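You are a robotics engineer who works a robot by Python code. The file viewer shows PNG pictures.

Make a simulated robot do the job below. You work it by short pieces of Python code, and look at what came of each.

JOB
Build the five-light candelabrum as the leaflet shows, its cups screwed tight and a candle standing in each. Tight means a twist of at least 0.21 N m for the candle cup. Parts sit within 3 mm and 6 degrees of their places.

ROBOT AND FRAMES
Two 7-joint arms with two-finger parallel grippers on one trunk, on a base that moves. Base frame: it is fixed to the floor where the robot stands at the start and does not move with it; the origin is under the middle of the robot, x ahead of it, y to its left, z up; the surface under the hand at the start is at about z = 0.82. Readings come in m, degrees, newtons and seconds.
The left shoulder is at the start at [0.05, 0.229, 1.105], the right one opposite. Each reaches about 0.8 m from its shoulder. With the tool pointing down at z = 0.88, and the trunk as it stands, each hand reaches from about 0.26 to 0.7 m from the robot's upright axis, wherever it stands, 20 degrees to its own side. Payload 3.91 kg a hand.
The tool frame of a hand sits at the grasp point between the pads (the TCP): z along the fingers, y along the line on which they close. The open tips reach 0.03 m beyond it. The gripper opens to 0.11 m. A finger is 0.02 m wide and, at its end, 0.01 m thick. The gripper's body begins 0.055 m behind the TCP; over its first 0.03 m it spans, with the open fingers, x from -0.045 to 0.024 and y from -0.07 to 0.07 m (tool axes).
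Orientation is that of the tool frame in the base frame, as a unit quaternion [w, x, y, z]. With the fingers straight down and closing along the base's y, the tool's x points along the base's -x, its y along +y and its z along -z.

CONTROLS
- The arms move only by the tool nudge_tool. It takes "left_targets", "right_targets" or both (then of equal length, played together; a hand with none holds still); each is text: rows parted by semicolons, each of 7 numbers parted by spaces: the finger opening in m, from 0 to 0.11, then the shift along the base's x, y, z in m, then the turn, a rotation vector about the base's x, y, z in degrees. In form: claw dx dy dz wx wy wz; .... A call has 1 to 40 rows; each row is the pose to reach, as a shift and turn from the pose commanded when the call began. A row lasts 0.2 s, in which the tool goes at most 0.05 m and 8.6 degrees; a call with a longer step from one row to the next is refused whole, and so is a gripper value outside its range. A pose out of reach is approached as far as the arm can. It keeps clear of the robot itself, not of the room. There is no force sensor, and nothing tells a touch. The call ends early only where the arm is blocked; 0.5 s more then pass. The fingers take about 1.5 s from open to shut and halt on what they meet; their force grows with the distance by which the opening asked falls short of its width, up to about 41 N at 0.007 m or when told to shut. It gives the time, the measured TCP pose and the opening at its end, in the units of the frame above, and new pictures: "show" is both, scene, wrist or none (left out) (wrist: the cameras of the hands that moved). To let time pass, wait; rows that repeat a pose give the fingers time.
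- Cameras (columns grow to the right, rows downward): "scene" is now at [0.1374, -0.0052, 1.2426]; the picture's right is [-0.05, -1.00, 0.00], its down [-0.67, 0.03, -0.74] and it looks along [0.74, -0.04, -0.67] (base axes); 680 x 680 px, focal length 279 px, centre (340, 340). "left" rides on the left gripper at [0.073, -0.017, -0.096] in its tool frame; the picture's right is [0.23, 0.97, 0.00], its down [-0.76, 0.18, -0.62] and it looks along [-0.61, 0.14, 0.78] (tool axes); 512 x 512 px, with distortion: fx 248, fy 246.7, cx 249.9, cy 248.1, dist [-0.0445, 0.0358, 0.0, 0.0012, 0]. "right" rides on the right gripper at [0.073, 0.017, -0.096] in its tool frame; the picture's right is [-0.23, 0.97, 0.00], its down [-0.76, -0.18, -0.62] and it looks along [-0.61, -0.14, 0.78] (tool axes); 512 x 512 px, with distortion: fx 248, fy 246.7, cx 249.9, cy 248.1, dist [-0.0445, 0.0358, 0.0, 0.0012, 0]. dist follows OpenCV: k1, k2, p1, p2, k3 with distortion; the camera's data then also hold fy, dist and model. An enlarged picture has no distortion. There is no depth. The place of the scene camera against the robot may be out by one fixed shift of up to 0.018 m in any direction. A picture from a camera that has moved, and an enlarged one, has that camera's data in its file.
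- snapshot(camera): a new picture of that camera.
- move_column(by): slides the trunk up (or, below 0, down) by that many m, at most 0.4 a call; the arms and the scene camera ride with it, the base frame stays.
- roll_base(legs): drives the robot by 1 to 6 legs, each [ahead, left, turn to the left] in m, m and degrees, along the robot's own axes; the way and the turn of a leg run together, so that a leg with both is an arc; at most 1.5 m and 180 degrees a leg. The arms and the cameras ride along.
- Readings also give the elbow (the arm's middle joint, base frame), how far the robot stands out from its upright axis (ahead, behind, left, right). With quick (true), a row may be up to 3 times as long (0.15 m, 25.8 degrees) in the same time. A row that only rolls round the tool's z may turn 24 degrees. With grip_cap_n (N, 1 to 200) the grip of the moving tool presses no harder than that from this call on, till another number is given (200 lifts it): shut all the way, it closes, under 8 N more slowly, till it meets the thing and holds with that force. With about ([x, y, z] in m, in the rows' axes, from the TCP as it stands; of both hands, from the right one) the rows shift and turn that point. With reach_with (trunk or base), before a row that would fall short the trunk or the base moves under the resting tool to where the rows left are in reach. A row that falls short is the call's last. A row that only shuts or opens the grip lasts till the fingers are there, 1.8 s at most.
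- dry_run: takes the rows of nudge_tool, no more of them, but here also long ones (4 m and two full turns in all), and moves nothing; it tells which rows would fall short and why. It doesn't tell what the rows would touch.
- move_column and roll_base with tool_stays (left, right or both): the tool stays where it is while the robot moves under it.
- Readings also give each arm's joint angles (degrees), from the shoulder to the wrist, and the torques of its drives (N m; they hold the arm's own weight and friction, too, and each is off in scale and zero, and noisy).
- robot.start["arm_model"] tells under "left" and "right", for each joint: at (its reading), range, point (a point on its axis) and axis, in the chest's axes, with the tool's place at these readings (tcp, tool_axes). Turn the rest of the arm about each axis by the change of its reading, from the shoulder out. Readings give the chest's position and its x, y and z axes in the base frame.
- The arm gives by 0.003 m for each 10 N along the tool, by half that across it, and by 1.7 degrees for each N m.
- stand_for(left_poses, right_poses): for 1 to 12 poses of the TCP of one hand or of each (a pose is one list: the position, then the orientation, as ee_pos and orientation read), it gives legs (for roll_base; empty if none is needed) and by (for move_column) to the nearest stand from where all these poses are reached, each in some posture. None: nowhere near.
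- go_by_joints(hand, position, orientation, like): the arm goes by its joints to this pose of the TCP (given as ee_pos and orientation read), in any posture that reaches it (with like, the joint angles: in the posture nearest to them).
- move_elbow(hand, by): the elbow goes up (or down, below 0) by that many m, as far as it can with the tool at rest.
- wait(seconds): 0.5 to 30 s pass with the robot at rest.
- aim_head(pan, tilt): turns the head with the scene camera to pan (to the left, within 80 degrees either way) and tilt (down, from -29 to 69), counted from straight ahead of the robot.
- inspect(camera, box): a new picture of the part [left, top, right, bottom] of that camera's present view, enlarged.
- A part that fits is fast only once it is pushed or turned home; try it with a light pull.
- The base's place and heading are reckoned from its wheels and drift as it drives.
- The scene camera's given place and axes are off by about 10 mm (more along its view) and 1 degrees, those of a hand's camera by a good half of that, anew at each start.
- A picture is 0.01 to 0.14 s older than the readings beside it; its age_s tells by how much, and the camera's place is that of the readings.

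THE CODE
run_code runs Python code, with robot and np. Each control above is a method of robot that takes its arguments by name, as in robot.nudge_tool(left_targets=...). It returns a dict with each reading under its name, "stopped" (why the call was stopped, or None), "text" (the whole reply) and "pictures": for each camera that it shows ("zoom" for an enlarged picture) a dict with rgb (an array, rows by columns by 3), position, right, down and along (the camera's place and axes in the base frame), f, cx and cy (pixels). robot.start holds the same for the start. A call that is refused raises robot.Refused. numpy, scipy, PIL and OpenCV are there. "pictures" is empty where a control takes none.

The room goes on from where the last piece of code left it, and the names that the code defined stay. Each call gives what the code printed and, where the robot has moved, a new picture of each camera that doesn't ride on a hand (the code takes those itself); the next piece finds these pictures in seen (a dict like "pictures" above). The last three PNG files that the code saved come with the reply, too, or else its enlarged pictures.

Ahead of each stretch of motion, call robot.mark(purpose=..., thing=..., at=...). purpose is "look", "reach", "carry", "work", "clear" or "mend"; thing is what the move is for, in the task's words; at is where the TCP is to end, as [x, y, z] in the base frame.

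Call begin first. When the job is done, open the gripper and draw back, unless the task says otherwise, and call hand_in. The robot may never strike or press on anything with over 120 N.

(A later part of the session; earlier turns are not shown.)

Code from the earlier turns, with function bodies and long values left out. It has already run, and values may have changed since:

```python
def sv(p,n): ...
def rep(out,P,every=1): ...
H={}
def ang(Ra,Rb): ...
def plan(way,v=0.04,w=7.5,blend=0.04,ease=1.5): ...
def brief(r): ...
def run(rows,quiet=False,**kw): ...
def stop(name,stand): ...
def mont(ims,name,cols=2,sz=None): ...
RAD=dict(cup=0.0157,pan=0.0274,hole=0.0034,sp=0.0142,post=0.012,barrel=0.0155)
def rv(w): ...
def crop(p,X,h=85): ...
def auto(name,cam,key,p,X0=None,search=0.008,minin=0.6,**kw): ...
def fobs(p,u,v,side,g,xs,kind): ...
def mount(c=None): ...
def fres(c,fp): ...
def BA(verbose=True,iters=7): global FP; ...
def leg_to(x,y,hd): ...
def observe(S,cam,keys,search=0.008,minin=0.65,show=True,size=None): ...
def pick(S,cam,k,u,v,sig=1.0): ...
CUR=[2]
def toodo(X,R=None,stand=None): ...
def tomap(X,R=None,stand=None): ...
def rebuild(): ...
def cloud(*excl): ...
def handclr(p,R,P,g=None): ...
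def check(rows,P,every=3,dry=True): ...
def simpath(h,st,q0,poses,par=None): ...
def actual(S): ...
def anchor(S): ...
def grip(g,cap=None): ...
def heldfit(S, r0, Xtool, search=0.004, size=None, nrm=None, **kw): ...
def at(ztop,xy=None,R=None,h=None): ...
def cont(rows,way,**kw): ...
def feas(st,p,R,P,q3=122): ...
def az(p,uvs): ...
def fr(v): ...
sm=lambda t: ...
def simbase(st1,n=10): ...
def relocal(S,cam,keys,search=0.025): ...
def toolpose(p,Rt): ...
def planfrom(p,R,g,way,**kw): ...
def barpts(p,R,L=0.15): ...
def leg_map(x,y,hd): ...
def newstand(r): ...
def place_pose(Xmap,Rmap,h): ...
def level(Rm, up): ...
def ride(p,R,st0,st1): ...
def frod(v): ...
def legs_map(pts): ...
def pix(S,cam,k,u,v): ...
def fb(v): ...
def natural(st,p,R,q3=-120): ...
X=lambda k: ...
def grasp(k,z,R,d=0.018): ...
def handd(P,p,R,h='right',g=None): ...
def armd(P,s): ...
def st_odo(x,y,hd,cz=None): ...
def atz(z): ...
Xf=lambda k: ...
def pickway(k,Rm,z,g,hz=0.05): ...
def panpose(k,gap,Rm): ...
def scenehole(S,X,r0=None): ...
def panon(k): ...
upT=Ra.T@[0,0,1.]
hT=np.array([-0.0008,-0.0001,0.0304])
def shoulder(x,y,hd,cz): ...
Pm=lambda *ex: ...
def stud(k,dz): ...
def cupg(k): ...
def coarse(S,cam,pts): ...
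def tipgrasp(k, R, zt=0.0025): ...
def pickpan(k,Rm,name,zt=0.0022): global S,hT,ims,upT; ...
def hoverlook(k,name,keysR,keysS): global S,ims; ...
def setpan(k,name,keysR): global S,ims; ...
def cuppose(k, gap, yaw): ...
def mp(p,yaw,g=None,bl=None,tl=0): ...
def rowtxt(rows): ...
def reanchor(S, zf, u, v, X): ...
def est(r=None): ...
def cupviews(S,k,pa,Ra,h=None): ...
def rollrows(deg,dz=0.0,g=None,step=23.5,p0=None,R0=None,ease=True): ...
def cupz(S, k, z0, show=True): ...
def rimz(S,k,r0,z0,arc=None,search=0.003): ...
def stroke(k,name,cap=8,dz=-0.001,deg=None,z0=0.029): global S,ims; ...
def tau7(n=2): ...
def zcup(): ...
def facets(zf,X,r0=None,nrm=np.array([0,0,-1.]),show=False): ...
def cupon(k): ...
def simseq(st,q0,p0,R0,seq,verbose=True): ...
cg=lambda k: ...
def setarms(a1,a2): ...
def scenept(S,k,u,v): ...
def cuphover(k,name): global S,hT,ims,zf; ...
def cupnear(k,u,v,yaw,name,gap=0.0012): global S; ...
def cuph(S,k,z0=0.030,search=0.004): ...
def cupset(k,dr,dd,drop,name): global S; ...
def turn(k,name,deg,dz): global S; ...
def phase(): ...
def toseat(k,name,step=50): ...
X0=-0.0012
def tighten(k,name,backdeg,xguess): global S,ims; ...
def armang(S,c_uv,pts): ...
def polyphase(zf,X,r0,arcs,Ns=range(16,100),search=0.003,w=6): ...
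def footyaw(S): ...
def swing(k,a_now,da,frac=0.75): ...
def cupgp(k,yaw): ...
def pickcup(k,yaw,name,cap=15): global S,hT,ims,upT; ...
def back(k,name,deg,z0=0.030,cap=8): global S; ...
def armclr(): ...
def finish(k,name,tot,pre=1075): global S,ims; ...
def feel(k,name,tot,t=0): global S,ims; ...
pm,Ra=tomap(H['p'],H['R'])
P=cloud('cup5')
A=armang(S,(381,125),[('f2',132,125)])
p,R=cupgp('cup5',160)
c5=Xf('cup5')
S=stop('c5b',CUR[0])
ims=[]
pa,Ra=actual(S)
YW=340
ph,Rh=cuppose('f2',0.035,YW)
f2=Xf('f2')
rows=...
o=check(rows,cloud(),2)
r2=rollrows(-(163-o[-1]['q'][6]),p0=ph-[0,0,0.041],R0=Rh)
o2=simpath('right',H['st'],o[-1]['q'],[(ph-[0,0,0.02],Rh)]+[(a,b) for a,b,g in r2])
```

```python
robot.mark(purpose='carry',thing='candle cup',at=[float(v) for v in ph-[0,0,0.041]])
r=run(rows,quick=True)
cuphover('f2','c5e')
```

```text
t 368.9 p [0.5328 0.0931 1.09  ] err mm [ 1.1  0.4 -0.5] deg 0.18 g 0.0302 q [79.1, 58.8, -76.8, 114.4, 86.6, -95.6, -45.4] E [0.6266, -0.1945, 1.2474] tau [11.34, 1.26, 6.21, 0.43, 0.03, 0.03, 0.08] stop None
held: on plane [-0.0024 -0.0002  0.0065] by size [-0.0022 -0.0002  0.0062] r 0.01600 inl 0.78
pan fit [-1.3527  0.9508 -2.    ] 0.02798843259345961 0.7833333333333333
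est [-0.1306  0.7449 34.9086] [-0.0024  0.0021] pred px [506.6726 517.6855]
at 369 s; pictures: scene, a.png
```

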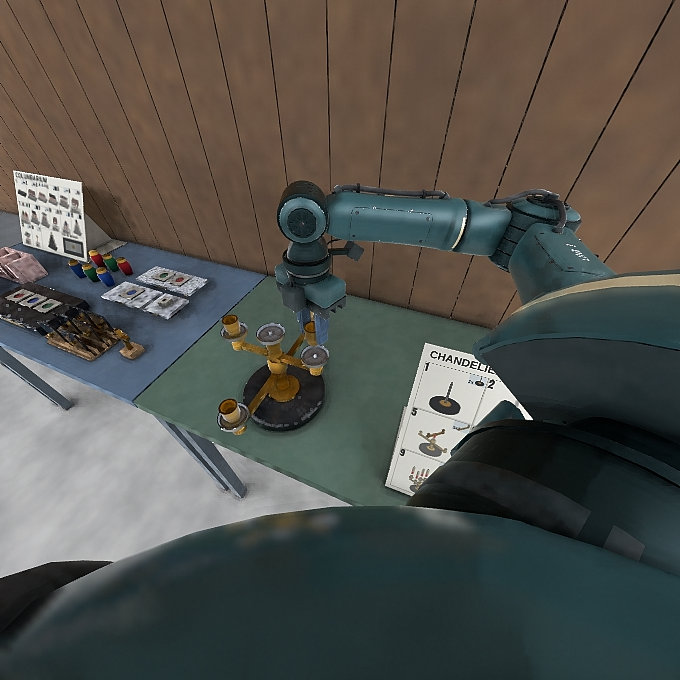

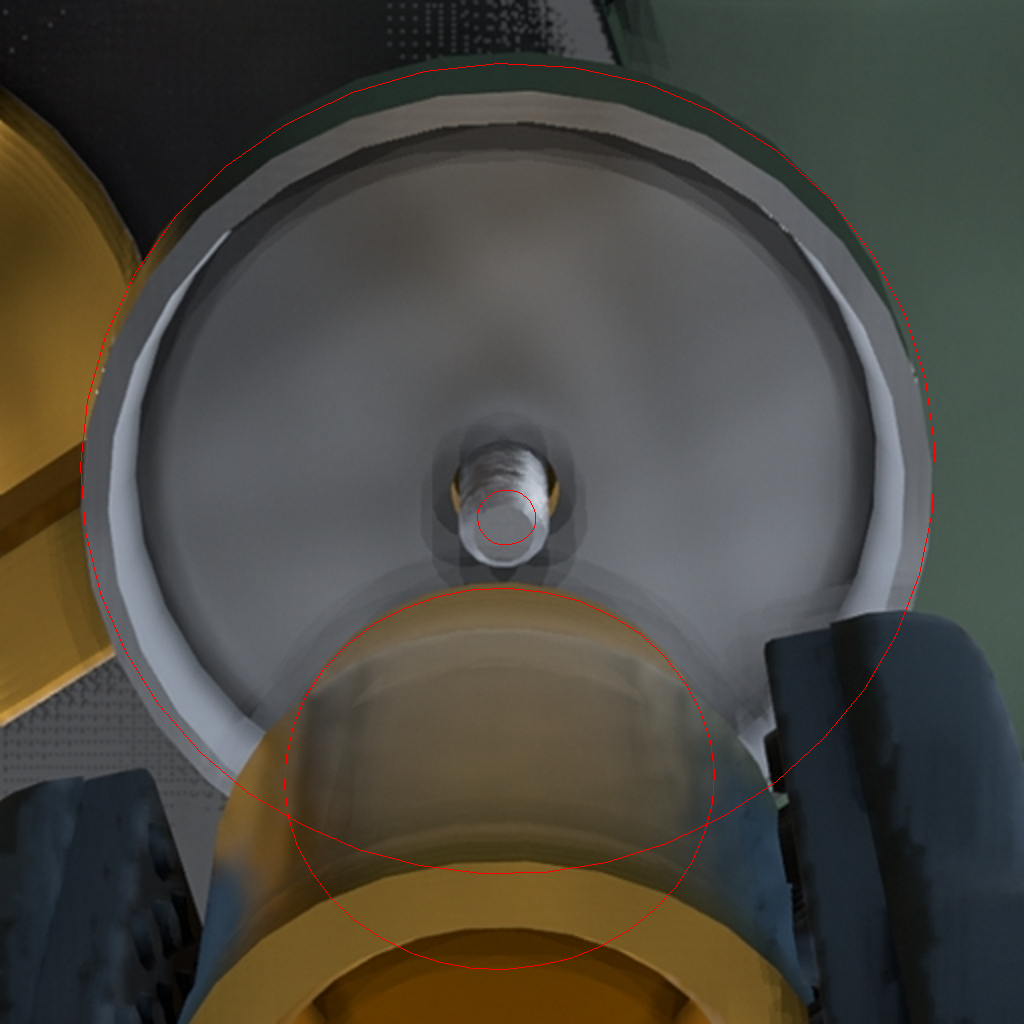

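```python
print(H['p'],H['q'],H['r']['time'])
rt,dn=cupnear('f2',504,535,YW,'c5f'); ims=[]; h=cuph(S,'f2',0.037)
```

```text
[0.5317 0.0927 1.0905] [ 79.1  58.8 -76.8 114.4  86.6 -95.6 -45.4] 368.9
shift by sight [ 0.9 -0.8  0. ] anchor [ 0.8 -0.1 -0.2] tilt [-0.0024  0.0021]
t 370.3 p [0.5315 0.0938 1.0566] err mm [-0.1  1.1  0.1] deg 0.25 g 0.0302 q [75.2, 58.7, -78.6, 114.1, 82.7, -91.8, -45.7] E [0.6232, -0.1906, 1.239] tau [10.42, 1.66, 6.0, 0.34, -0.12, 0.12, 0.0] stop None
est [-0.5349  0.5995  1.5086] right -0.21 down 0.78 [-0.0024  0.0021]
pred pan px [513.9936 429.899 ]
cup-pan 0.0386 [0.0369 0.0007 0.5833] [-0.0017  0.0004  0.7083]
at 370 s; pictures: scene, a.png, b.png
```

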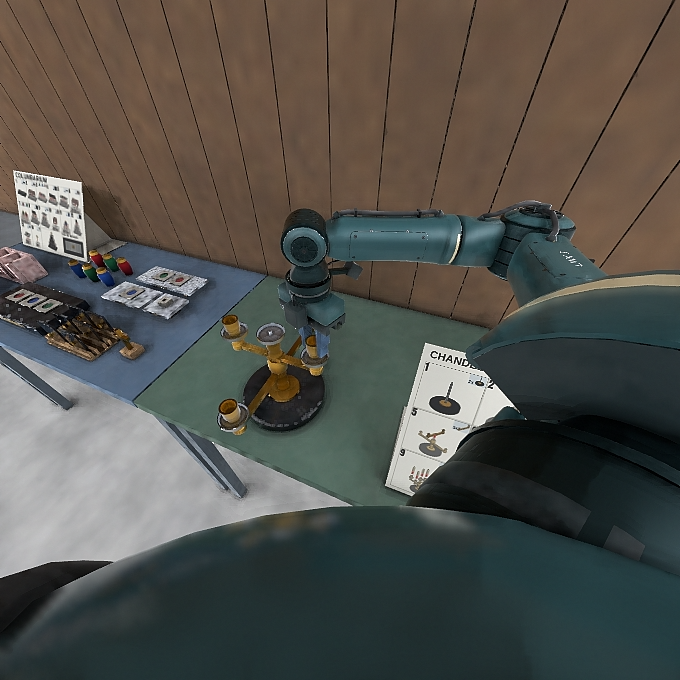

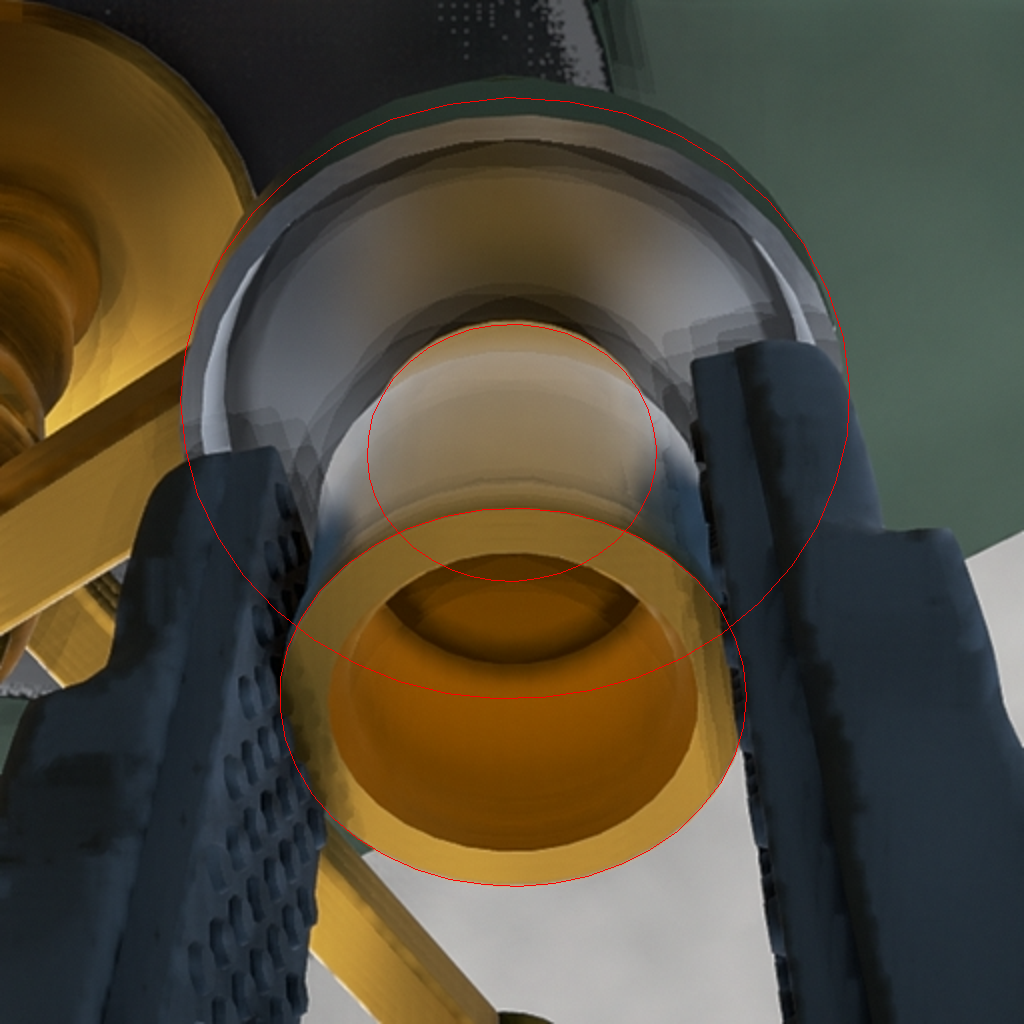

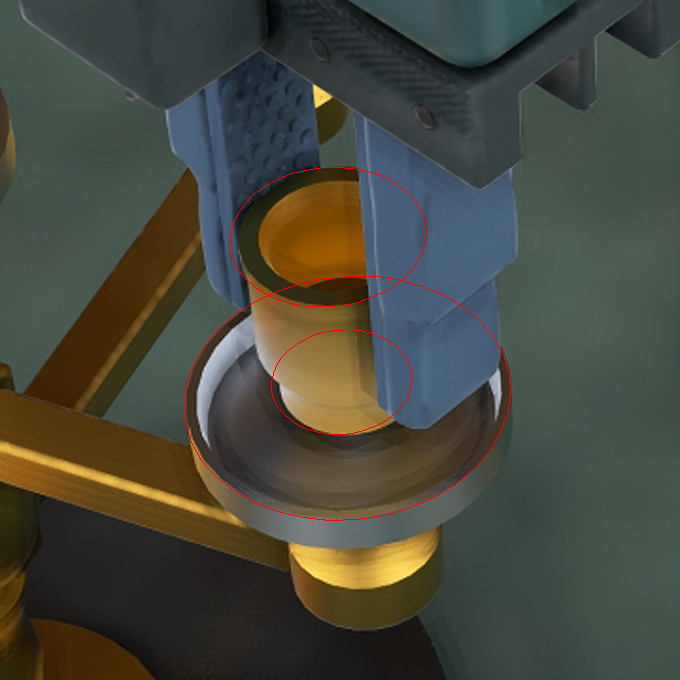

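```python
h=cupset('f2',0.0001,0.0001,0.0070,'c5g')
assert h<0.0345
robot.mark(purpose='work',thing='screw the candle cup on',at=[float(v) for v in H['p']])
def firstturn(k,name):
    global S
    d=163-H['q'][6]; off=np.array([hT[0]-X0,0,0]); c=H['p']+H['R']@off
    rows=[(p-H['p']+c-R@off,R,g) for p,R,g in rollrows(-d,dz=-0.0002)]
    try: run(rows,grip_cap_n=8)
    except robot.Refused as ex: print(ex); run(rows,grip_cap_n=8,quick=True)
    S=stop(name,CUR[0]); heldfit(S,RAD['cup'],hT,search=0.003,nrm=upT); return d
tot=firstturn('f2','c5h'); print('arm clr',armclr())
h1=back('f2','c5i',H['q'][6]+163,0.030)
mont(ims,'a.png',5,250); sv(cupz(S,'f2',0),'b.png')
```

```text
t 371.5 p [0.531  0.0931 1.0511] err mm [-0.4  0.4  1.6] deg 0.29 g 0.0302 q [74.7, 58.4, -79.0, 113.7, 82.0, -91.5, -45.7] E [0.6247, -0.1939, 1.2353] tau [9.4, 1.43, 5.47, 0.73, -0.22, 0.26, 0.07] stop None
moved [-0.5 -0.7 -5.5]
held: on plane [-0.0023 -0.0002  0.0064] by size [-0.0022 -0.0002  0.0062] r 0.01598 inl 0.80
cup-pan 0.0330 [0.032  0.0007 0.6083] [-0.001   0.0003  0.6583]
t 373.9 p [0.5288 0.0945 1.0509] err mm [-0.9  0.5  1.6] deg 0.25 g 0.0293 q [71.0, 57.5, -74.0, 113.8, 80.8, -94.0, 163.1] E [0.6227, -0.191, 1.2253] tau [11.33, 0.99, 5.87, 0.58, -0.13, 0.4, 0.1] stop None
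held: on plane [-0.0012 -0.0002  0.0064] by size [-0.0007 -0.0001  0.0057] r 0.01606 inl 0.72
arm clr 0.0959510241593041
held: on plane [-0.0027 -0.0009  0.0064] by size [-0.0014 -0.0007  0.0046] r 0.01622 inl 0.88
cup-pan 0.0324 [0.0301 0.0007 0.5167] [-0.0023  0.0005  0.5583]
t 379.0 p [0.5287 0.094  1.0488] err mm [-0.7  0.5 -0.5] deg 0.30 g 0.0296 q [78.1, 58.4, -83.4, 114.0, 82.8, -89.4, -162.3] E [0.6253, -0.1882, 1.2442] tau [10.42, 1.41, 5.6, 0.54, 0.01, 0.08, 0.05] stop None
at 379 s; pictures: scene, a.png, b.png
```

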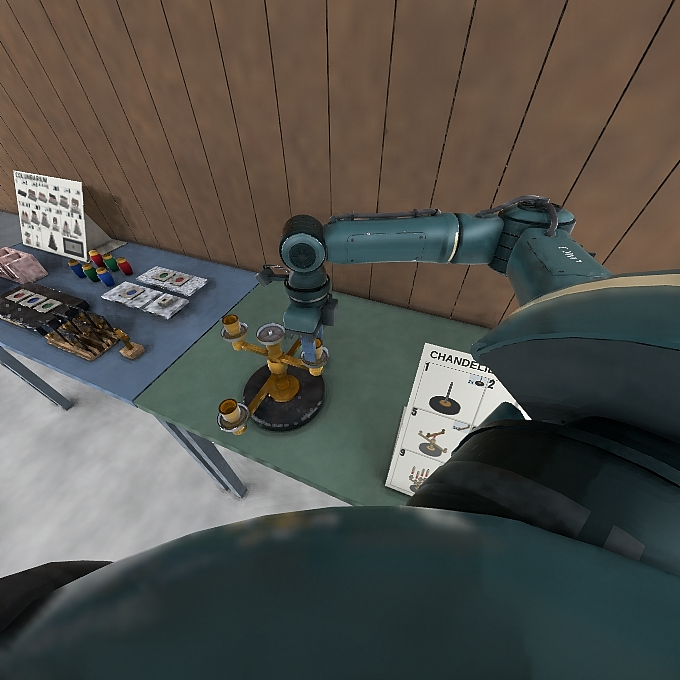

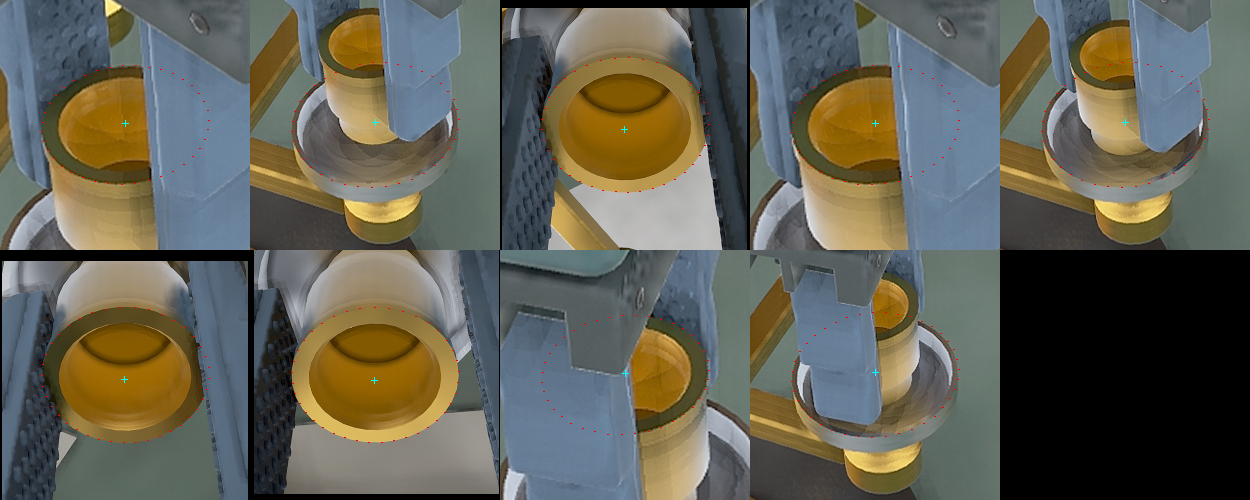

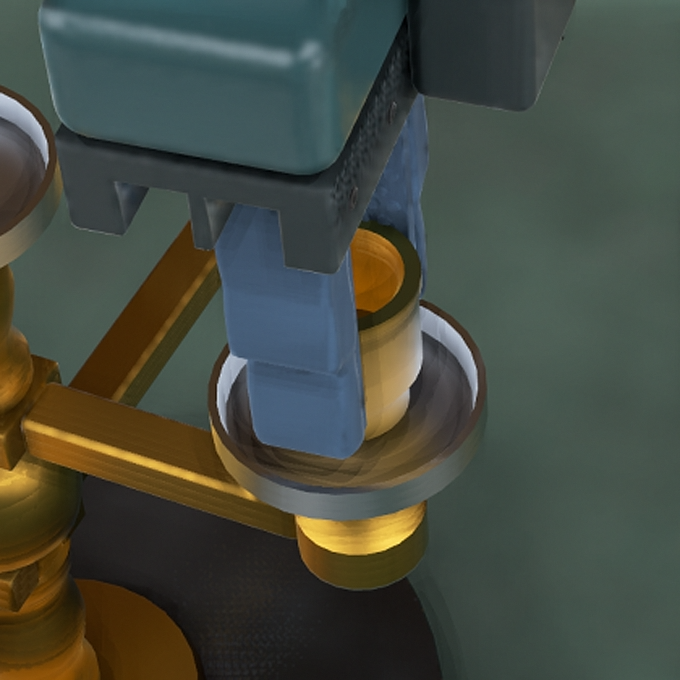

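```python
ims=[]
d=163-H['q'][6]; tot+=d; turn('f2','c5j',d,-0.0009)
h2=back('f2','c5k',H['q'][6]+163,0.029)
d=163-H['q'][6]; tot+=d; turn('f2','c5l',d,-0.0009); print(tot)
h3=back('f2','c5m',min(324,36*int(np.ceil((1085-tot+75)/36))),0.028)
d=1083-tot; tot+=d; r=turn('f2','c5n',d,-0.0006)
assert r['right_joint torques'][6]<0.3
print(feel('f2','c5',tot,r['right_joint torques'][6])); brief(H['r'])
```

```text
t 382.4 p [0.5287 0.0946 1.0496] err mm [-0.7  1.1  1.2] deg 0.14 g 0.0293 q [70.5, 57.6, -73.4, 114.0, 80.5, -94.1, 162.5] E [0.6226, -0.1916, 1.2202] tau [10.43, 1.58, 6.08, 0.97, -0.17, 0.41, 0.12] stop None
held: on plane [-0.0018 -0.0003  0.0064] by size [-0.0011 -0.0001  0.0053] r 0.01612 inl 0.76
held: on plane [-0.0022  0.0004  0.0064] by size [-0.0012  0.0006  0.005 ] r 0.01616 inl 0.89
cup-pan 0.0315 [0.0302 0.0007 0.6083] [-0.0014  0.0004  0.6833]
t 387.3 p [0.5297 0.0942 1.0486] err mm [-0.1  1.   0.2] deg 0.36 g 0.0297 q [78.5, 58.4, -83.9, 114.0, 82.9, -89.1, -162.6] E [0.6256, -0.1897, 1.2457] tau [10.47, 0.83, 5.71, 0.55, 0.02, 0.08, 0.07] stop None
t 390.8 p [0.5282 0.0939 1.0467] err mm [-1.6  0.7 -0.8] deg 0.08 g 0.0296 q [71.6, 57.8, -75.1, 114.1, 80.8, -93.2, 162.8] E [0.6256, -0.1933, 1.2198] tau [10.22, 1.74, 5.25, 0.74, 0.14, -0.26, 0.05] stop None
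held: on plane [-0.0023 -0.0004  0.0064] by size [-0.0013 -0.0002  0.005 ] r 0.01616 inl 0.85
859.6
held: on plane [-0.0011 -0.0004  0.0064] by size [-0.0002 -0.0002  0.0051] r 0.01614 inl 0.91
cup-pan 0.0306 [0.0288 0.0008 0.575 ] [-0.0018  0.0006  0.5833]
t 395.7 p [0.5286 0.0922 1.0479] err mm [-1.1 -1.3  0.4] deg 0.46 g 0.0293 q [78.1, 58.5, -83.6, 114.1, 82.5, -89.0, -160.9] E [0.6276, -0.1912, 1.2426] tau [10.13, 0.8, 5.52, 0.36, -0.12, 0.15, 0.12] stop None
t 398.3 p [0.5276 0.0939 1.0485] err mm [-2.1  0.4  1.6] deg 0.26 g 0.0293 q [73.2, 57.8, -77.5, 113.8, 81.3, -92.1, 62.2] E [0.6243, -0.1907, 1.2303] tau [10.39, 0.75, 6.07, 0.53, -0.34, 0.36, 0.14] stop None
held: on plane [-0.0019 -0.0003  0.0064] by size [-0.0012 -0.0002  0.0054] r 0.01610 inl 0.78
  total 1092 dq 8.6 tau 0.15 g 0.0290 phase -1.88
  total 1101 dq 8.7 tau 0.37 g 0.0290 phase -1.91
  total 1105 dq 3.8 tau 0.40 g 0.0290 phase -1.86
  total 1109 dq 4.0 tau 0.48 g 0.0290 phase -1.60
cup-pan 0.0299 [0.0279 0.0004 0.6417] [-0.002   0.0007  0.625 ]
(np.float64(1109.0), 0.48)
t 401.1 p [0.5276 0.0954 1.0471] err mm [-2.1  1.9  0.2] deg 0.87 g 0.029 q [71.6, 57.8, -75.7, 113.9, 81.0, -92.5, 87.3] E [0.6271, -0.1937, 1.2246] tau [10.94, 2.55, 6.06, -0.92, -0.7, -0.04, 0.48] stop None
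at 401 s; pictures: scene, a.png
```

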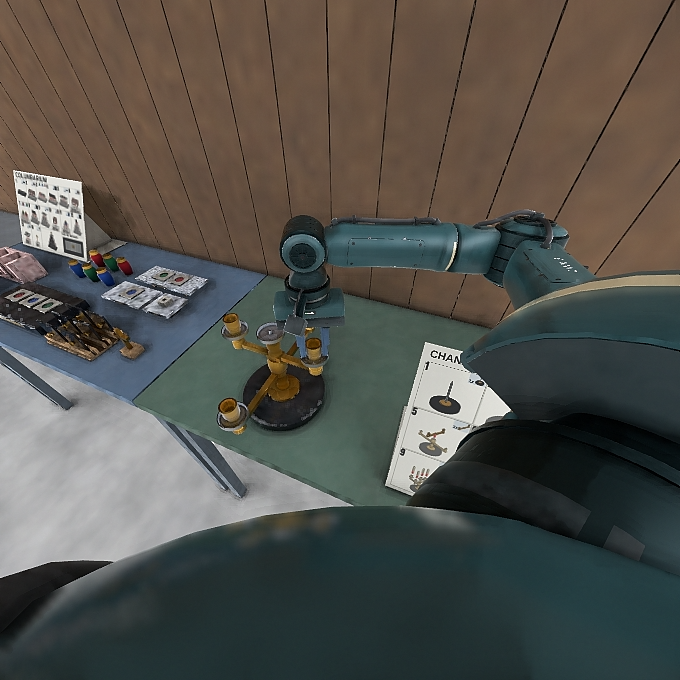

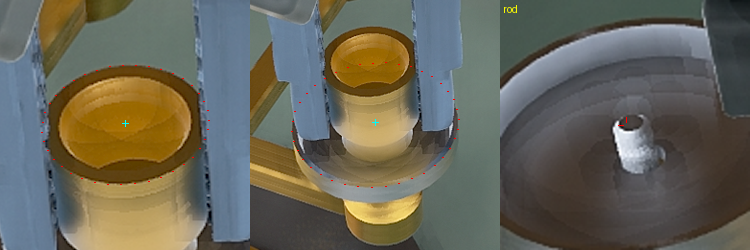

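```python
cupon('f2'); setarms(0,0.1)
robot.mark(purpose='clear',thing='candle cup',at=[float(v) for v in H['p']+[0,0,0.05]])
r=grip(0.046,200)
pm,Ra=tomap(H['p'],H['R']); y0=np.degrees(np.arctan2(Ra[1,0],Ra[0,0]))%360; print(pm,y0,H['q'])
P=cloud('cup4')
for yw in range(90,400,15):
    p,R=cupgp('cup4',yw); print(yw,'%.3f'%min(handclr(p+[0,0,dz],R,P,0.048) for dz in (0,0.03,0.06,0.09,0.12)),end='; ')
```

```text
t 401.6 p [0.5294 0.0941 1.048 ] err mm [-0.3  0.6  1.1] deg 0.37 g 0.0465 q [71.7, 57.8, -75.7, 113.9, 80.6, -92.5, 87.7] E [0.6236, -0.1935, 1.229] tau [10.81, 2.0, 5.58, 1.01, -0.08, 0.04, 0.1] stop None
[0.5299 0.1128 1.0469] 206.6 [ 71.7  57.8 -75.7 113.9  80.6 -92.5  87.7]
90 0.020; 105 0.019; 120 0.015; 135 0.023; 150 0.034; 165 0.021; 180 0.000; 195 0.000; 210 0.000; 225 0.003; 240 0.001; 255 0.015; 270 0.020; 285 0.019; 300 0.017; 315 0.026; 330 0.032; 345 0.025; 360 0.021; 375 0.017; 390 0.017;
at 402 s; pictures: scene
```

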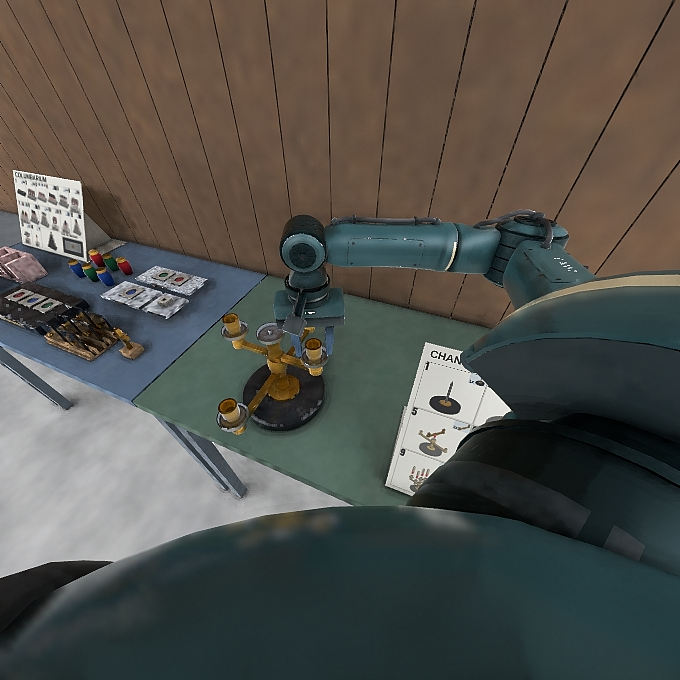

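```python
p,R=cupgp('cup4',148); c4=Xf('cup4')
rows=plan([mp(pm+[0,0,0.062],206,0.046,0.022),mp([0.72,-0.03,1.09],180,0.048,0.1),mp([c4[0]-0.005,c4[1]+0.02,1.0],150,None,0.06),(p+[0,0,0.034],R,0.048)],v=0.045,w=8,ease=2)
print(len(rows)); o=check(cont(rows,[(p,)]),cloud('cup4','cup_f2','pan_f2','arm2'),2)
```

```text
17
0 [0.53  0.094 1.058] [73, 58, -76, 114, 82, -94, 88] E [ 0.63 -0.19  1.23] sw 97 arm 0.102 hand 0.027 err 0.000
2 [0.555 0.073 1.106] [79, 63, -73, 115, 88, -98, 88] E [ 0.63 -0.22  1.25] sw 97 arm 0.121 hand 0.068 err 0.000
4 [0.623 0.018 1.099] [78, 76, -75, 112, 89, -95, 83] E [ 0.62 -0.28  1.26] sw 94 arm 0.129 hand 0.094 err 0.000
6 [ 0.687 -0.04   1.089] [77, 85, -76, 105, 89, -91, 77] E [ 0.6  -0.33  1.27] sw 91 arm 0.136 hand 0.116 err 0.000
8 [ 0.742 -0.105  1.069] [74, 92, -78, 97, 90, -86, 72] E [ 0.59 -0.36  1.28] sw 86 arm 0.142 hand 0.115 err 0.000
10 [ 0.786 -0.175  1.041] [71, 97, -82, 87, 93, -79, 67] E [ 0.57 -0.38  1.29] sw 80 arm 0.147 hand 0.087 err 0.000
12 [ 0.829 -0.244  1.009] [69, 96, -88, 72, 98, -73, 60] E [ 0.57 -0.38  1.28] sw 73 arm 0.102 hand 0.041 err 0.000
14 [ 0.848 -0.283  0.937] [62, 90, -97, 57, 111, -61, 53] E [ 0.59 -0.35  1.27] sw 58 arm 0.081 hand 0.037 err 0.000
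16 [ 0.849 -0.291  0.896] [57, 84, -101, 49, 120, -55, 48] E [ 0.6  -0.33  1.25] sw 49 arm 0.079 hand 0.036 err 0.000
18 [ 0.849 -0.291  0.862] [51, 79, -102, 42, 128, -52, 43] E [ 0.6  -0.31  1.22] sw 42 arm 0.068 hand 0.033 err 0.000
min arm 0.068 (row 18) hand 0.027 (row 0)
every row is in reach
at 402 s; pictures: scene
```

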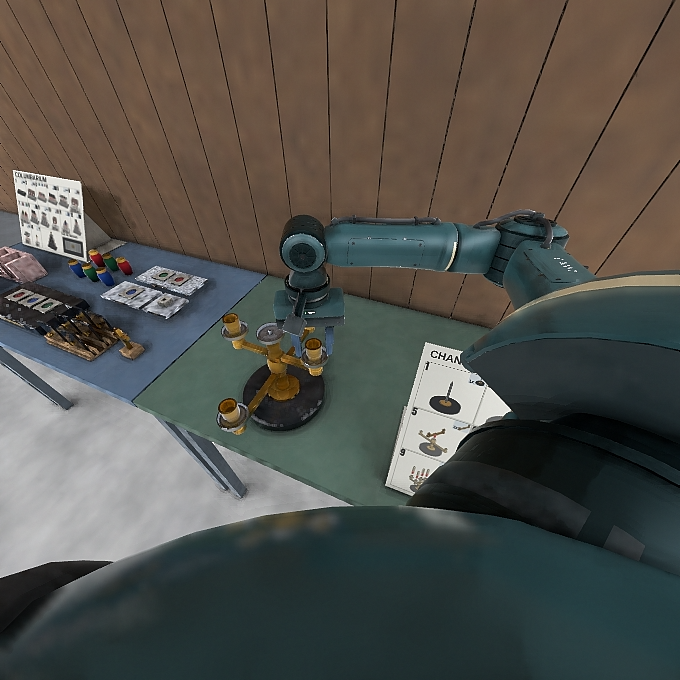

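```python
robot.mark(purpose='reach',thing='candle cup',at=[float(v) for v in p])
r=run(rows)
S=stop('c4b',CUR[0]); ims=[]; observe(S,'right',['cup4'],search=0.005); BA(False); pa,Ra=actual(S); print((toodo(pa)-H['p'])*1000,ang(toodo(pa,Ra)[1],H['R']),H['st'])
sv(S['right'],'b.png'); mont(ims,'a.png',4,250)
o=check(plan([(p,)],v=0.018),cloud('cup4'),2,dry=False)
```

```text
t 405.6 p [ 0.8489 -0.2905  0.896 ] err mm [-0.3  0.6  0.2] deg 0.28 g 0.0473 q [54.7, 84.4, -98.4, 49.3, 119.6, -56.1, 47.9] E [0.5974, -0.3356, 1.2481] tau [4.24, 8.64, 3.19, -2.86, 0.06, 0.05, 0.08] stop None
cup4 [ 0.8661 -0.2601  0.8553] r 0.0159 inl 1.00 
[-0.16    1.3797  0.2465] 0.26912292875403737 (0.0987, -0.1223, 57.628999637712624, 1.2767)
0 [ 0.849 -0.291  0.892] [54, 84, -99, 49, 120, -55, 48] E [ 0.6  -0.33  1.24] sw 49 arm 0.080 hand 0.036 err 0.000
2 [ 0.849 -0.291  0.866] [50, 80, -99, 44, 125, -53, 44] E [ 0.6  -0.32  1.23] sw 44 arm 0.071 hand 0.034 err 0.000
3 [ 0.849 -0.291  0.862] [49, 79, -99, 43, 126, -53, 44] E [ 0.6  -0.32  1.22] sw 44 arm 0.068 hand 0.032 err 0.000
min arm 0.068 (row 3) hand 0.032 (row 3)
at 406 s; pictures: scene, b.png, a.png
```

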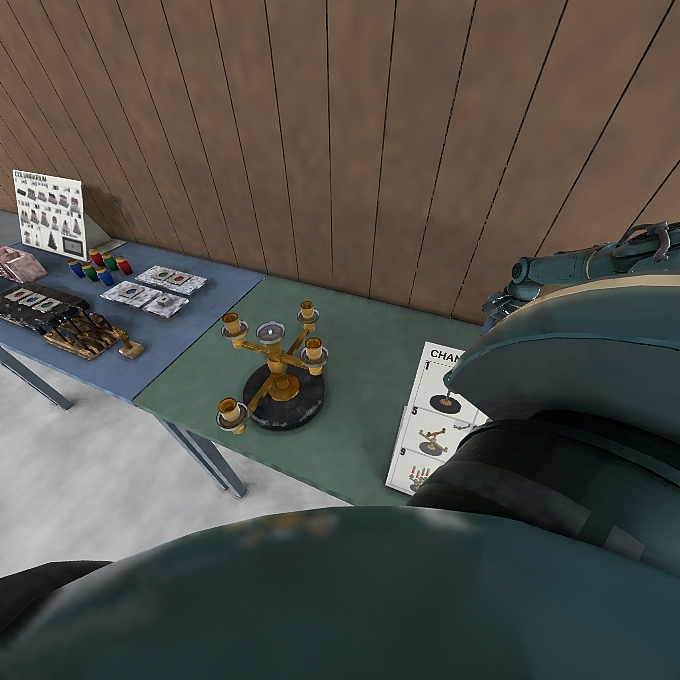

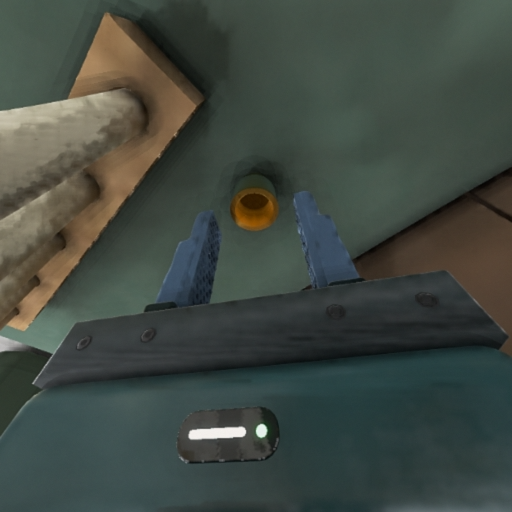

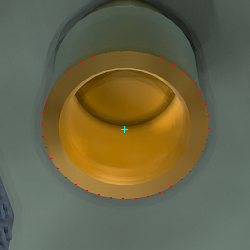

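```python
pickcup('cup4',148,'c4'); mont(ims,'a.png',4,250)
YW=335
ph,Rh=cuppose('rod',0.035,YW); c0=Xf('rod')
rows=plan([mp([c4[0]-0.003,c4[1]+0.015,0.97],150,None,0.04),mp([0.79,-0.09,1.07],200,None,0.08),mp([0.67,0.09,1.13],280,None,0.06),mp([c0[0]+0.025,c0[1]-0.01,1.14],326,None,0.02),(ph,Rh)],v=0.04,w=14,ease=2.5)
print(len(rows)); o=check(rows,cloud(),2)
r2=rollrows(-(163-o[-1]['q'][6]),p0=ph-[0,0,0.041],R0=Rh); o2=simpath('right',H['st'],o[-1]['q'],[(ph-[0,0,0.02],Rh)]+[(a,b) for a,b,g in r2]); rep(o2,cloud('pan_rod','rod','spBon'),4)
```

```text
anchor shift mm [-0.2  1.4  0.2] deg 0.27
t 406.7 p [ 0.8497 -0.292   0.8643] err mm [ 0.5 -0.7  2.4] deg 0.27 g 0.0444 q [49.0, 79.2, -98.9, 42.6, 126.0, -53.1, 43.5] E [0.6026, -0.3163, 1.2242] tau [4.61, 10.18, 2.57, -2.81, 0.0, 0.06, 0.11] stop None
cup4 [ 0.8658 -0.2602  0.8554] r 0.0161 inl 1.00 
anchor shift mm [-0.1 -0.4  1.4] deg 0.25
held: on plane [-0.0011  0.0002  0.0078] by size [-0.0009  0.0002  0.0076] r 0.01599 inl 1.00
off axis [-1.07  0.18  7.85]
t 408.4 p [ 0.8497 -0.2917  0.8643] err mm [ 0.6 -0.   1. ] deg 0.02 g 0.0305 q [49.0, 79.1, -98.9, 42.6, 126.0, -53.1, 43.5] E [0.6026, -0.3163, 1.2242] tau [4.71, 9.95, 2.62, -3.31, -0.06, 0.0, 0.08] stop None
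held: on plane [-0.0021 -0.0004  0.0083] by size [-0.0014 -0.0002  0.0071] r 0.01612 inl 0.86
hT [-0.0017 -0.0003  0.0077] [-0.0004 -0.0006 -1.    ]
21
0 [ 0.849 -0.291  0.871] [50, 81, -98, 45, 124, -54, 45] E [ 0.6  -0.32  1.23] sw 46 arm 0.075 hand 0.036 err 0.000
2 [ 0.848 -0.283  0.929] [58, 89, -95, 56, 112, -60, 52] E [ 0.59 -0.35  1.26] sw 57 arm 0.081 hand 0.034 err 0.000
4 [ 0.834 -0.244  0.991] [65, 94, -87, 69, 100, -70, 52] E [ 0.58 -0.37  1.28] sw 70 arm 0.097 hand 0.058 err 0.000
6 [ 0.808 -0.182  1.03 ] [69, 94, -81, 80, 94, -78, 46] E [ 0.58 -0.37  1.28] sw 79 arm 0.126 hand 0.103 err 0.000
8 [ 0.778 -0.12   1.065] [72, 90, -76, 88, 90, -86, 36] E [ 0.59 -0.35  1.28] sw 86 arm 0.138 hand 0.136 err 0.000
10 [ 0.743 -0.056  1.091] [76, 84, -74, 93, 89, -92, 21] E [ 0.61 -0.32  1.27] sw 92 arm 0.133 hand 0.133 err 0.000
12 [0.704 0.006 1.111] [79, 75, -73, 96, 88, -97, 5] E [ 0.62 -0.28  1.26] sw 96 arm 0.129 hand 0.146 err 0.000
14 [0.662 0.068 1.128] [83, 65, -73, 96, 88, -100, -11] E [ 0.63 -0.23  1.26] sw 99 arm 0.129 hand 0.119 err 0.000
16 [0.609 0.125 1.135] [86, 55, -76, 95, 89, -101, -25] E [ 0.63 -0.17  1.27] sw 99 arm 0.132 hand 0.085 err 0.000
18 [0.556 0.177 1.136] [88, 45, -79, 93, 89, -100, -38] E [ 0.62 -0.11  1.27] sw 98 arm 0.136 hand 0.065 err 0.000
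20 [0.534 0.188 1.119] [88, 42, -82, 94, 89, -97, -44] E [ 0.61 -0.1   1.27] sw 95 arm 0.135 hand 0.047 err 0.000
min arm 0.075 (row 0) hand 0.034 (row 2)
every row is in reach
0 [0.534 0.188 1.099] [87, 42, -84, 94, 88, -95, -44] E [ 0.61 -0.1   1.27] sw 94 arm 0.130 hand 0.070 err 0.000
4 [0.534 0.188 1.078] [86, 42, -86, 94, 87, -91, 37] E [ 0.61 -0.1   1.26] sw 92 arm 0.127 hand 0.066 err 0.000
8 [0.534 0.188 1.078] [87, 42, -88, 94, 88, -90, 129] E [ 0.61 -0.1   1.27] sw 91 arm 0.130 hand 0.063 err 0.000
10 [0.534 0.188 1.078] [88, 43, -89, 94, 89, -90, 163] E [ 0.61 -0.1   1.27] sw 91 arm 0.132 hand 0.064 err 0.000
at 408 s; pictures: scene, a.png
```

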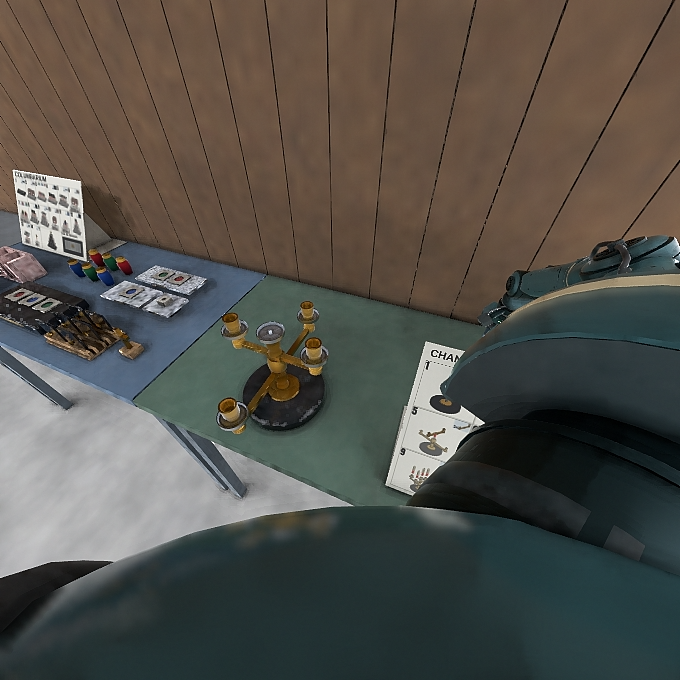

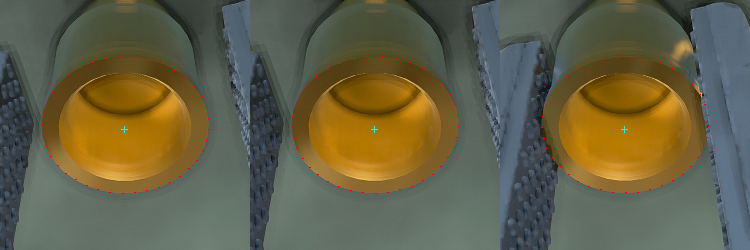

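```python
robot.mark(purpose='carry',thing='candle cup',at=[float(v) for v in ph-[0,0,0.041]])
r=run(rows,quick=True)
cuphover('rod','c4e')
```

```text
t 413.1 p [0.5336 0.1865 1.117 ] err mm [-0.5 -1.2 -2.4] deg 0.38 g 0.0305 q [83.3, 41.6, -75.2, 94.1, 85.6, -100.3, -43.3] E [0.6084, -0.1011, 1.2529] tau [13.72, -0.15, 6.18, 0.1, -0.09, 0.03, 0.01] stop None
held: on plane [-0.0017 -0.0002  0.0077] by size [-0.0013 -0.0002  0.0072] r 0.01602 inl 0.85
pan fit [-0.116  -0.2299 -2.    ] 0.027815075743336574 0.7666666666666667
est [-1.0126 -0.5238 32.9209] [-0.      0.0038] pred px [516.3833 514.2135]
at 413 s; pictures: scene, a.png
```

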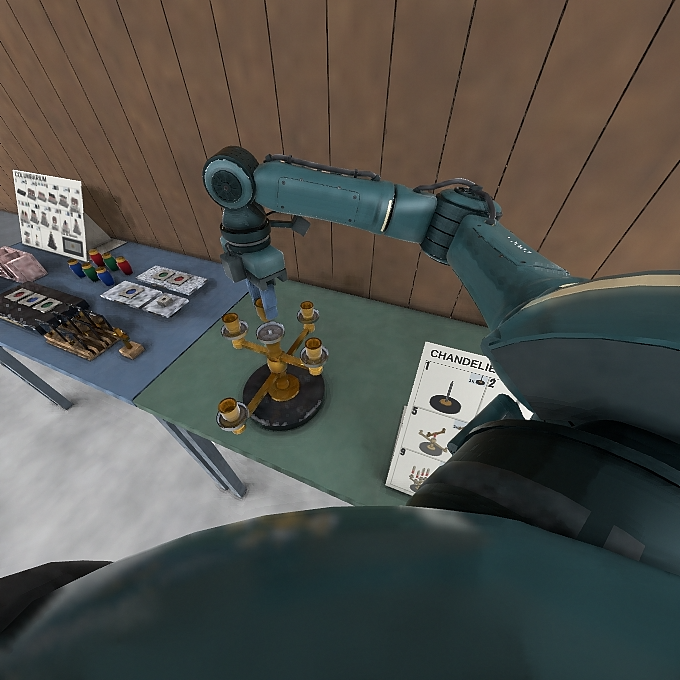

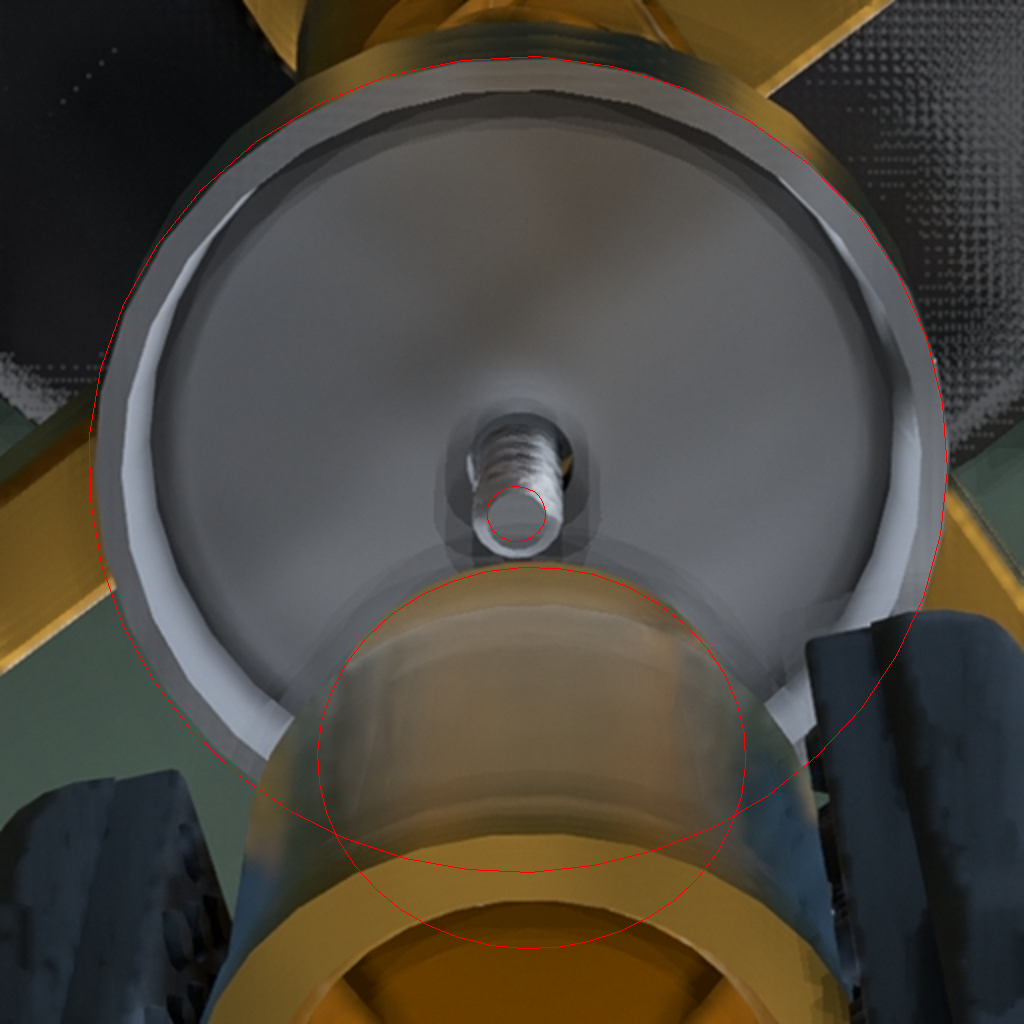

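```python
rt,dn=cupnear('rod',517,523,YW,'c4f'); ims=[]; h=cuph(S,'rod',0.037)
```

```text
shift by sight [ 0.5 -0.3  0. ] anchor [-0.7 -0.8 -2.3] tilt [-0.      0.0038]
t 414.6 p [0.535  0.1882 1.0861] err mm [1.1 0.4 0.8] deg 0.37 g 0.0305 q [81.4, 41.6, -78.1, 93.3, 84.2, -96.7, -44.4] E [0.6103, -0.1033, 1.2454] tau [14.03, -0.09, 6.49, 0.1, -0.06, -0.03, 0.03] stop None
est [0.6604 0.5615 2.0195] right -0.84 down -0.17 [-0.0036 -0.0037]
pred pan px [510.6117 431.5639]
cup-pan 0.0416 [0.0393 0.0016 0.525 ] [-0.0022  0.0011  0.625 ]
at 415 s; pictures: scene, a.png, b.png
```

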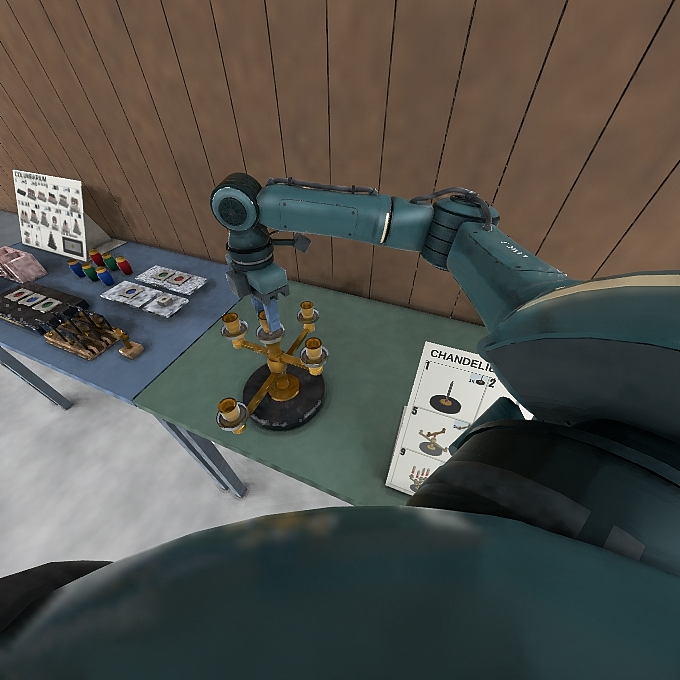

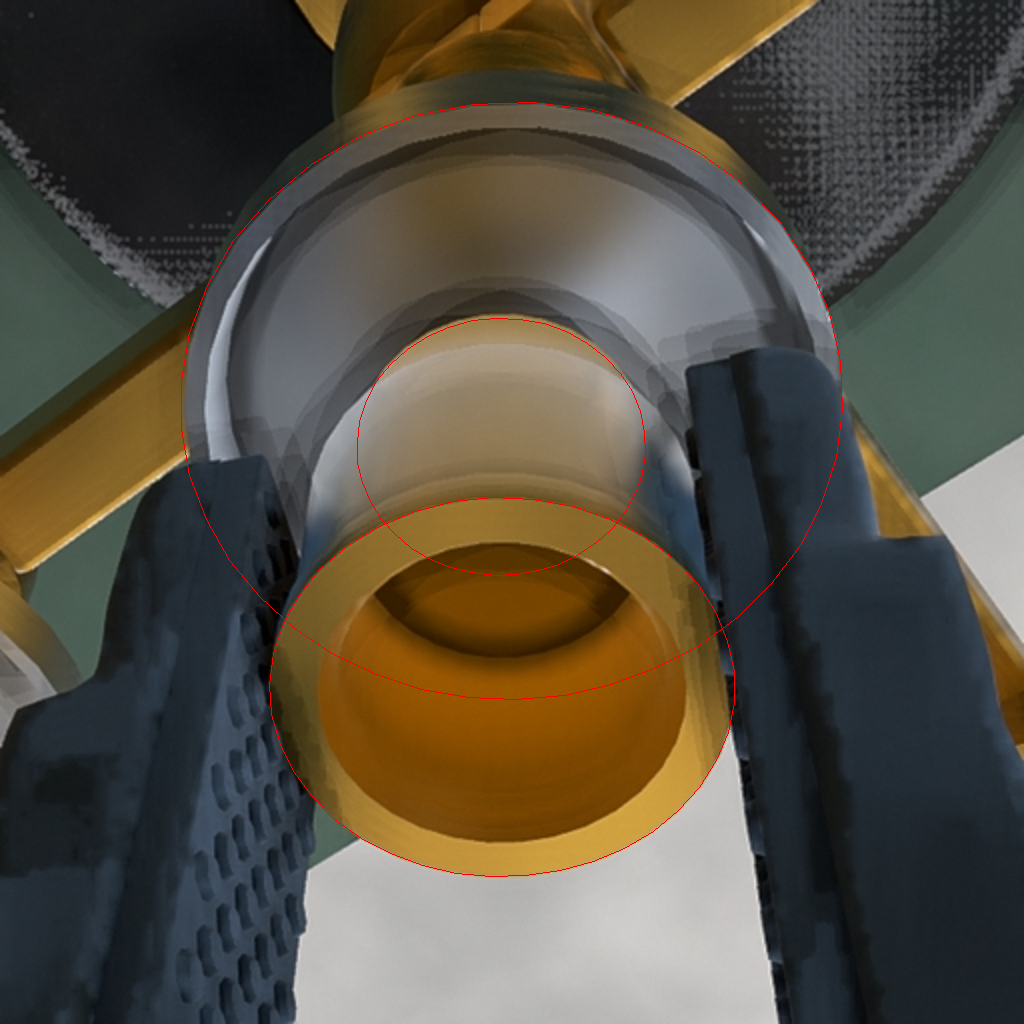

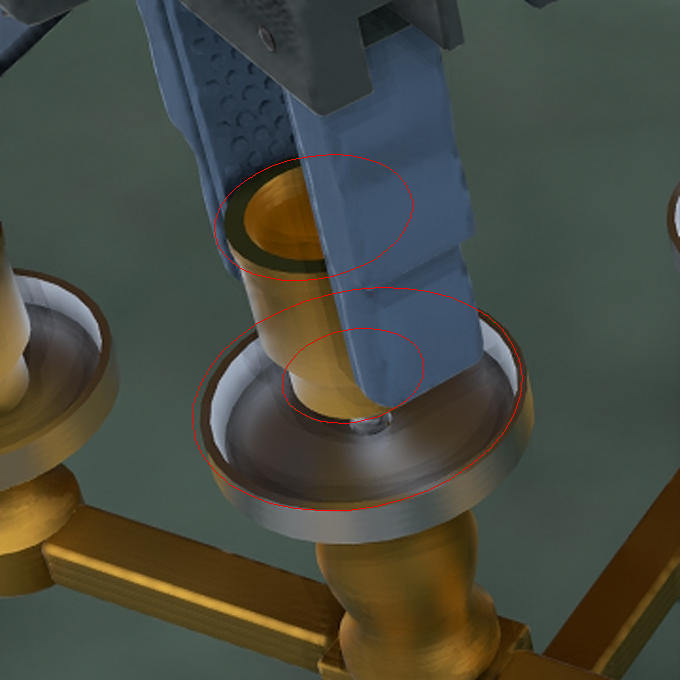

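```python
h=cupset('rod',0.0006,0.0007,0.0092,'c4g')
assert h<0.0352
robot.mark(purpose='work',thing='screw the candle cup on',at=[float(v) for v in H['p']])
tot=firstturn('rod','c4h'); print('arm clr',armclr(),tot)
h1=back('rod','c4i',H['q'][6]+163,0.030)
mont(ims,'a.png',5,250); sv(cupz(S,'rod',0),'b.png')
```

```text
t 415.9 p [0.5332 0.1881 1.0785] err mm [0.3 0.3 2.4] deg 0.32 g 0.0306 q [80.6, 41.7, -78.3, 93.6, 83.5, -95.9, -44.3] E [0.6086, -0.0997, 1.2391] tau [11.83, 1.51, 5.11, 0.43, -0.02, -0.41, 0.12] stop None
moved [-1.8 -0.1 -7.6]
held: on plane [-0.0015 -0.0001  0.0075] by size [-0.0014 -0.0001  0.0074] r 0.01597 inl 0.88
cup-pan 0.0328 [0.0306 0.0008 0.55  ] [-0.0022  0.001   0.575 ]
t 418.4 p [0.5325 0.1886 1.0786] err mm [-0.   0.4  2.7] deg 0.36 g 0.0306 q [73.8, 40.4, -69.4, 94.1, 78.1, -100.3, 162.6] E [0.6054, -0.0992, 1.2168] tau [11.88, 2.87, 4.86, 0.44, -0.32, -0.7, 0.17] stop None
held: on plane [-0.0014 -0.0001  0.0075] by size [-0.0011 -0.0001  0.0071] r 0.01600 inl 0.88
arm clr 0.08615438668756178 207.3
held: on plane [-0.0013 -0.001   0.0075] by size [-0.0002 -0.0008  0.0059] r 0.01619 inl 0.76
cup-pan 0.0322 [0.0301 0.0007 0.5833] [-0.0021  0.001   0.5917]
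t 423.7 p [0.5322 0.1888 1.0763] err mm [0.1 0.3 0.4] deg 0.60 g 0.0308 q [83.1, 41.6, -82.0, 93.6, 84.9, -94.0, -162.2] E [0.6105, -0.1017, 1.2491] tau [13.7, 0.26, 5.91, 0.5, -0.08, -0.02, 0.11] stop None
at 424 s; pictures: scene, a.png, b.png
```

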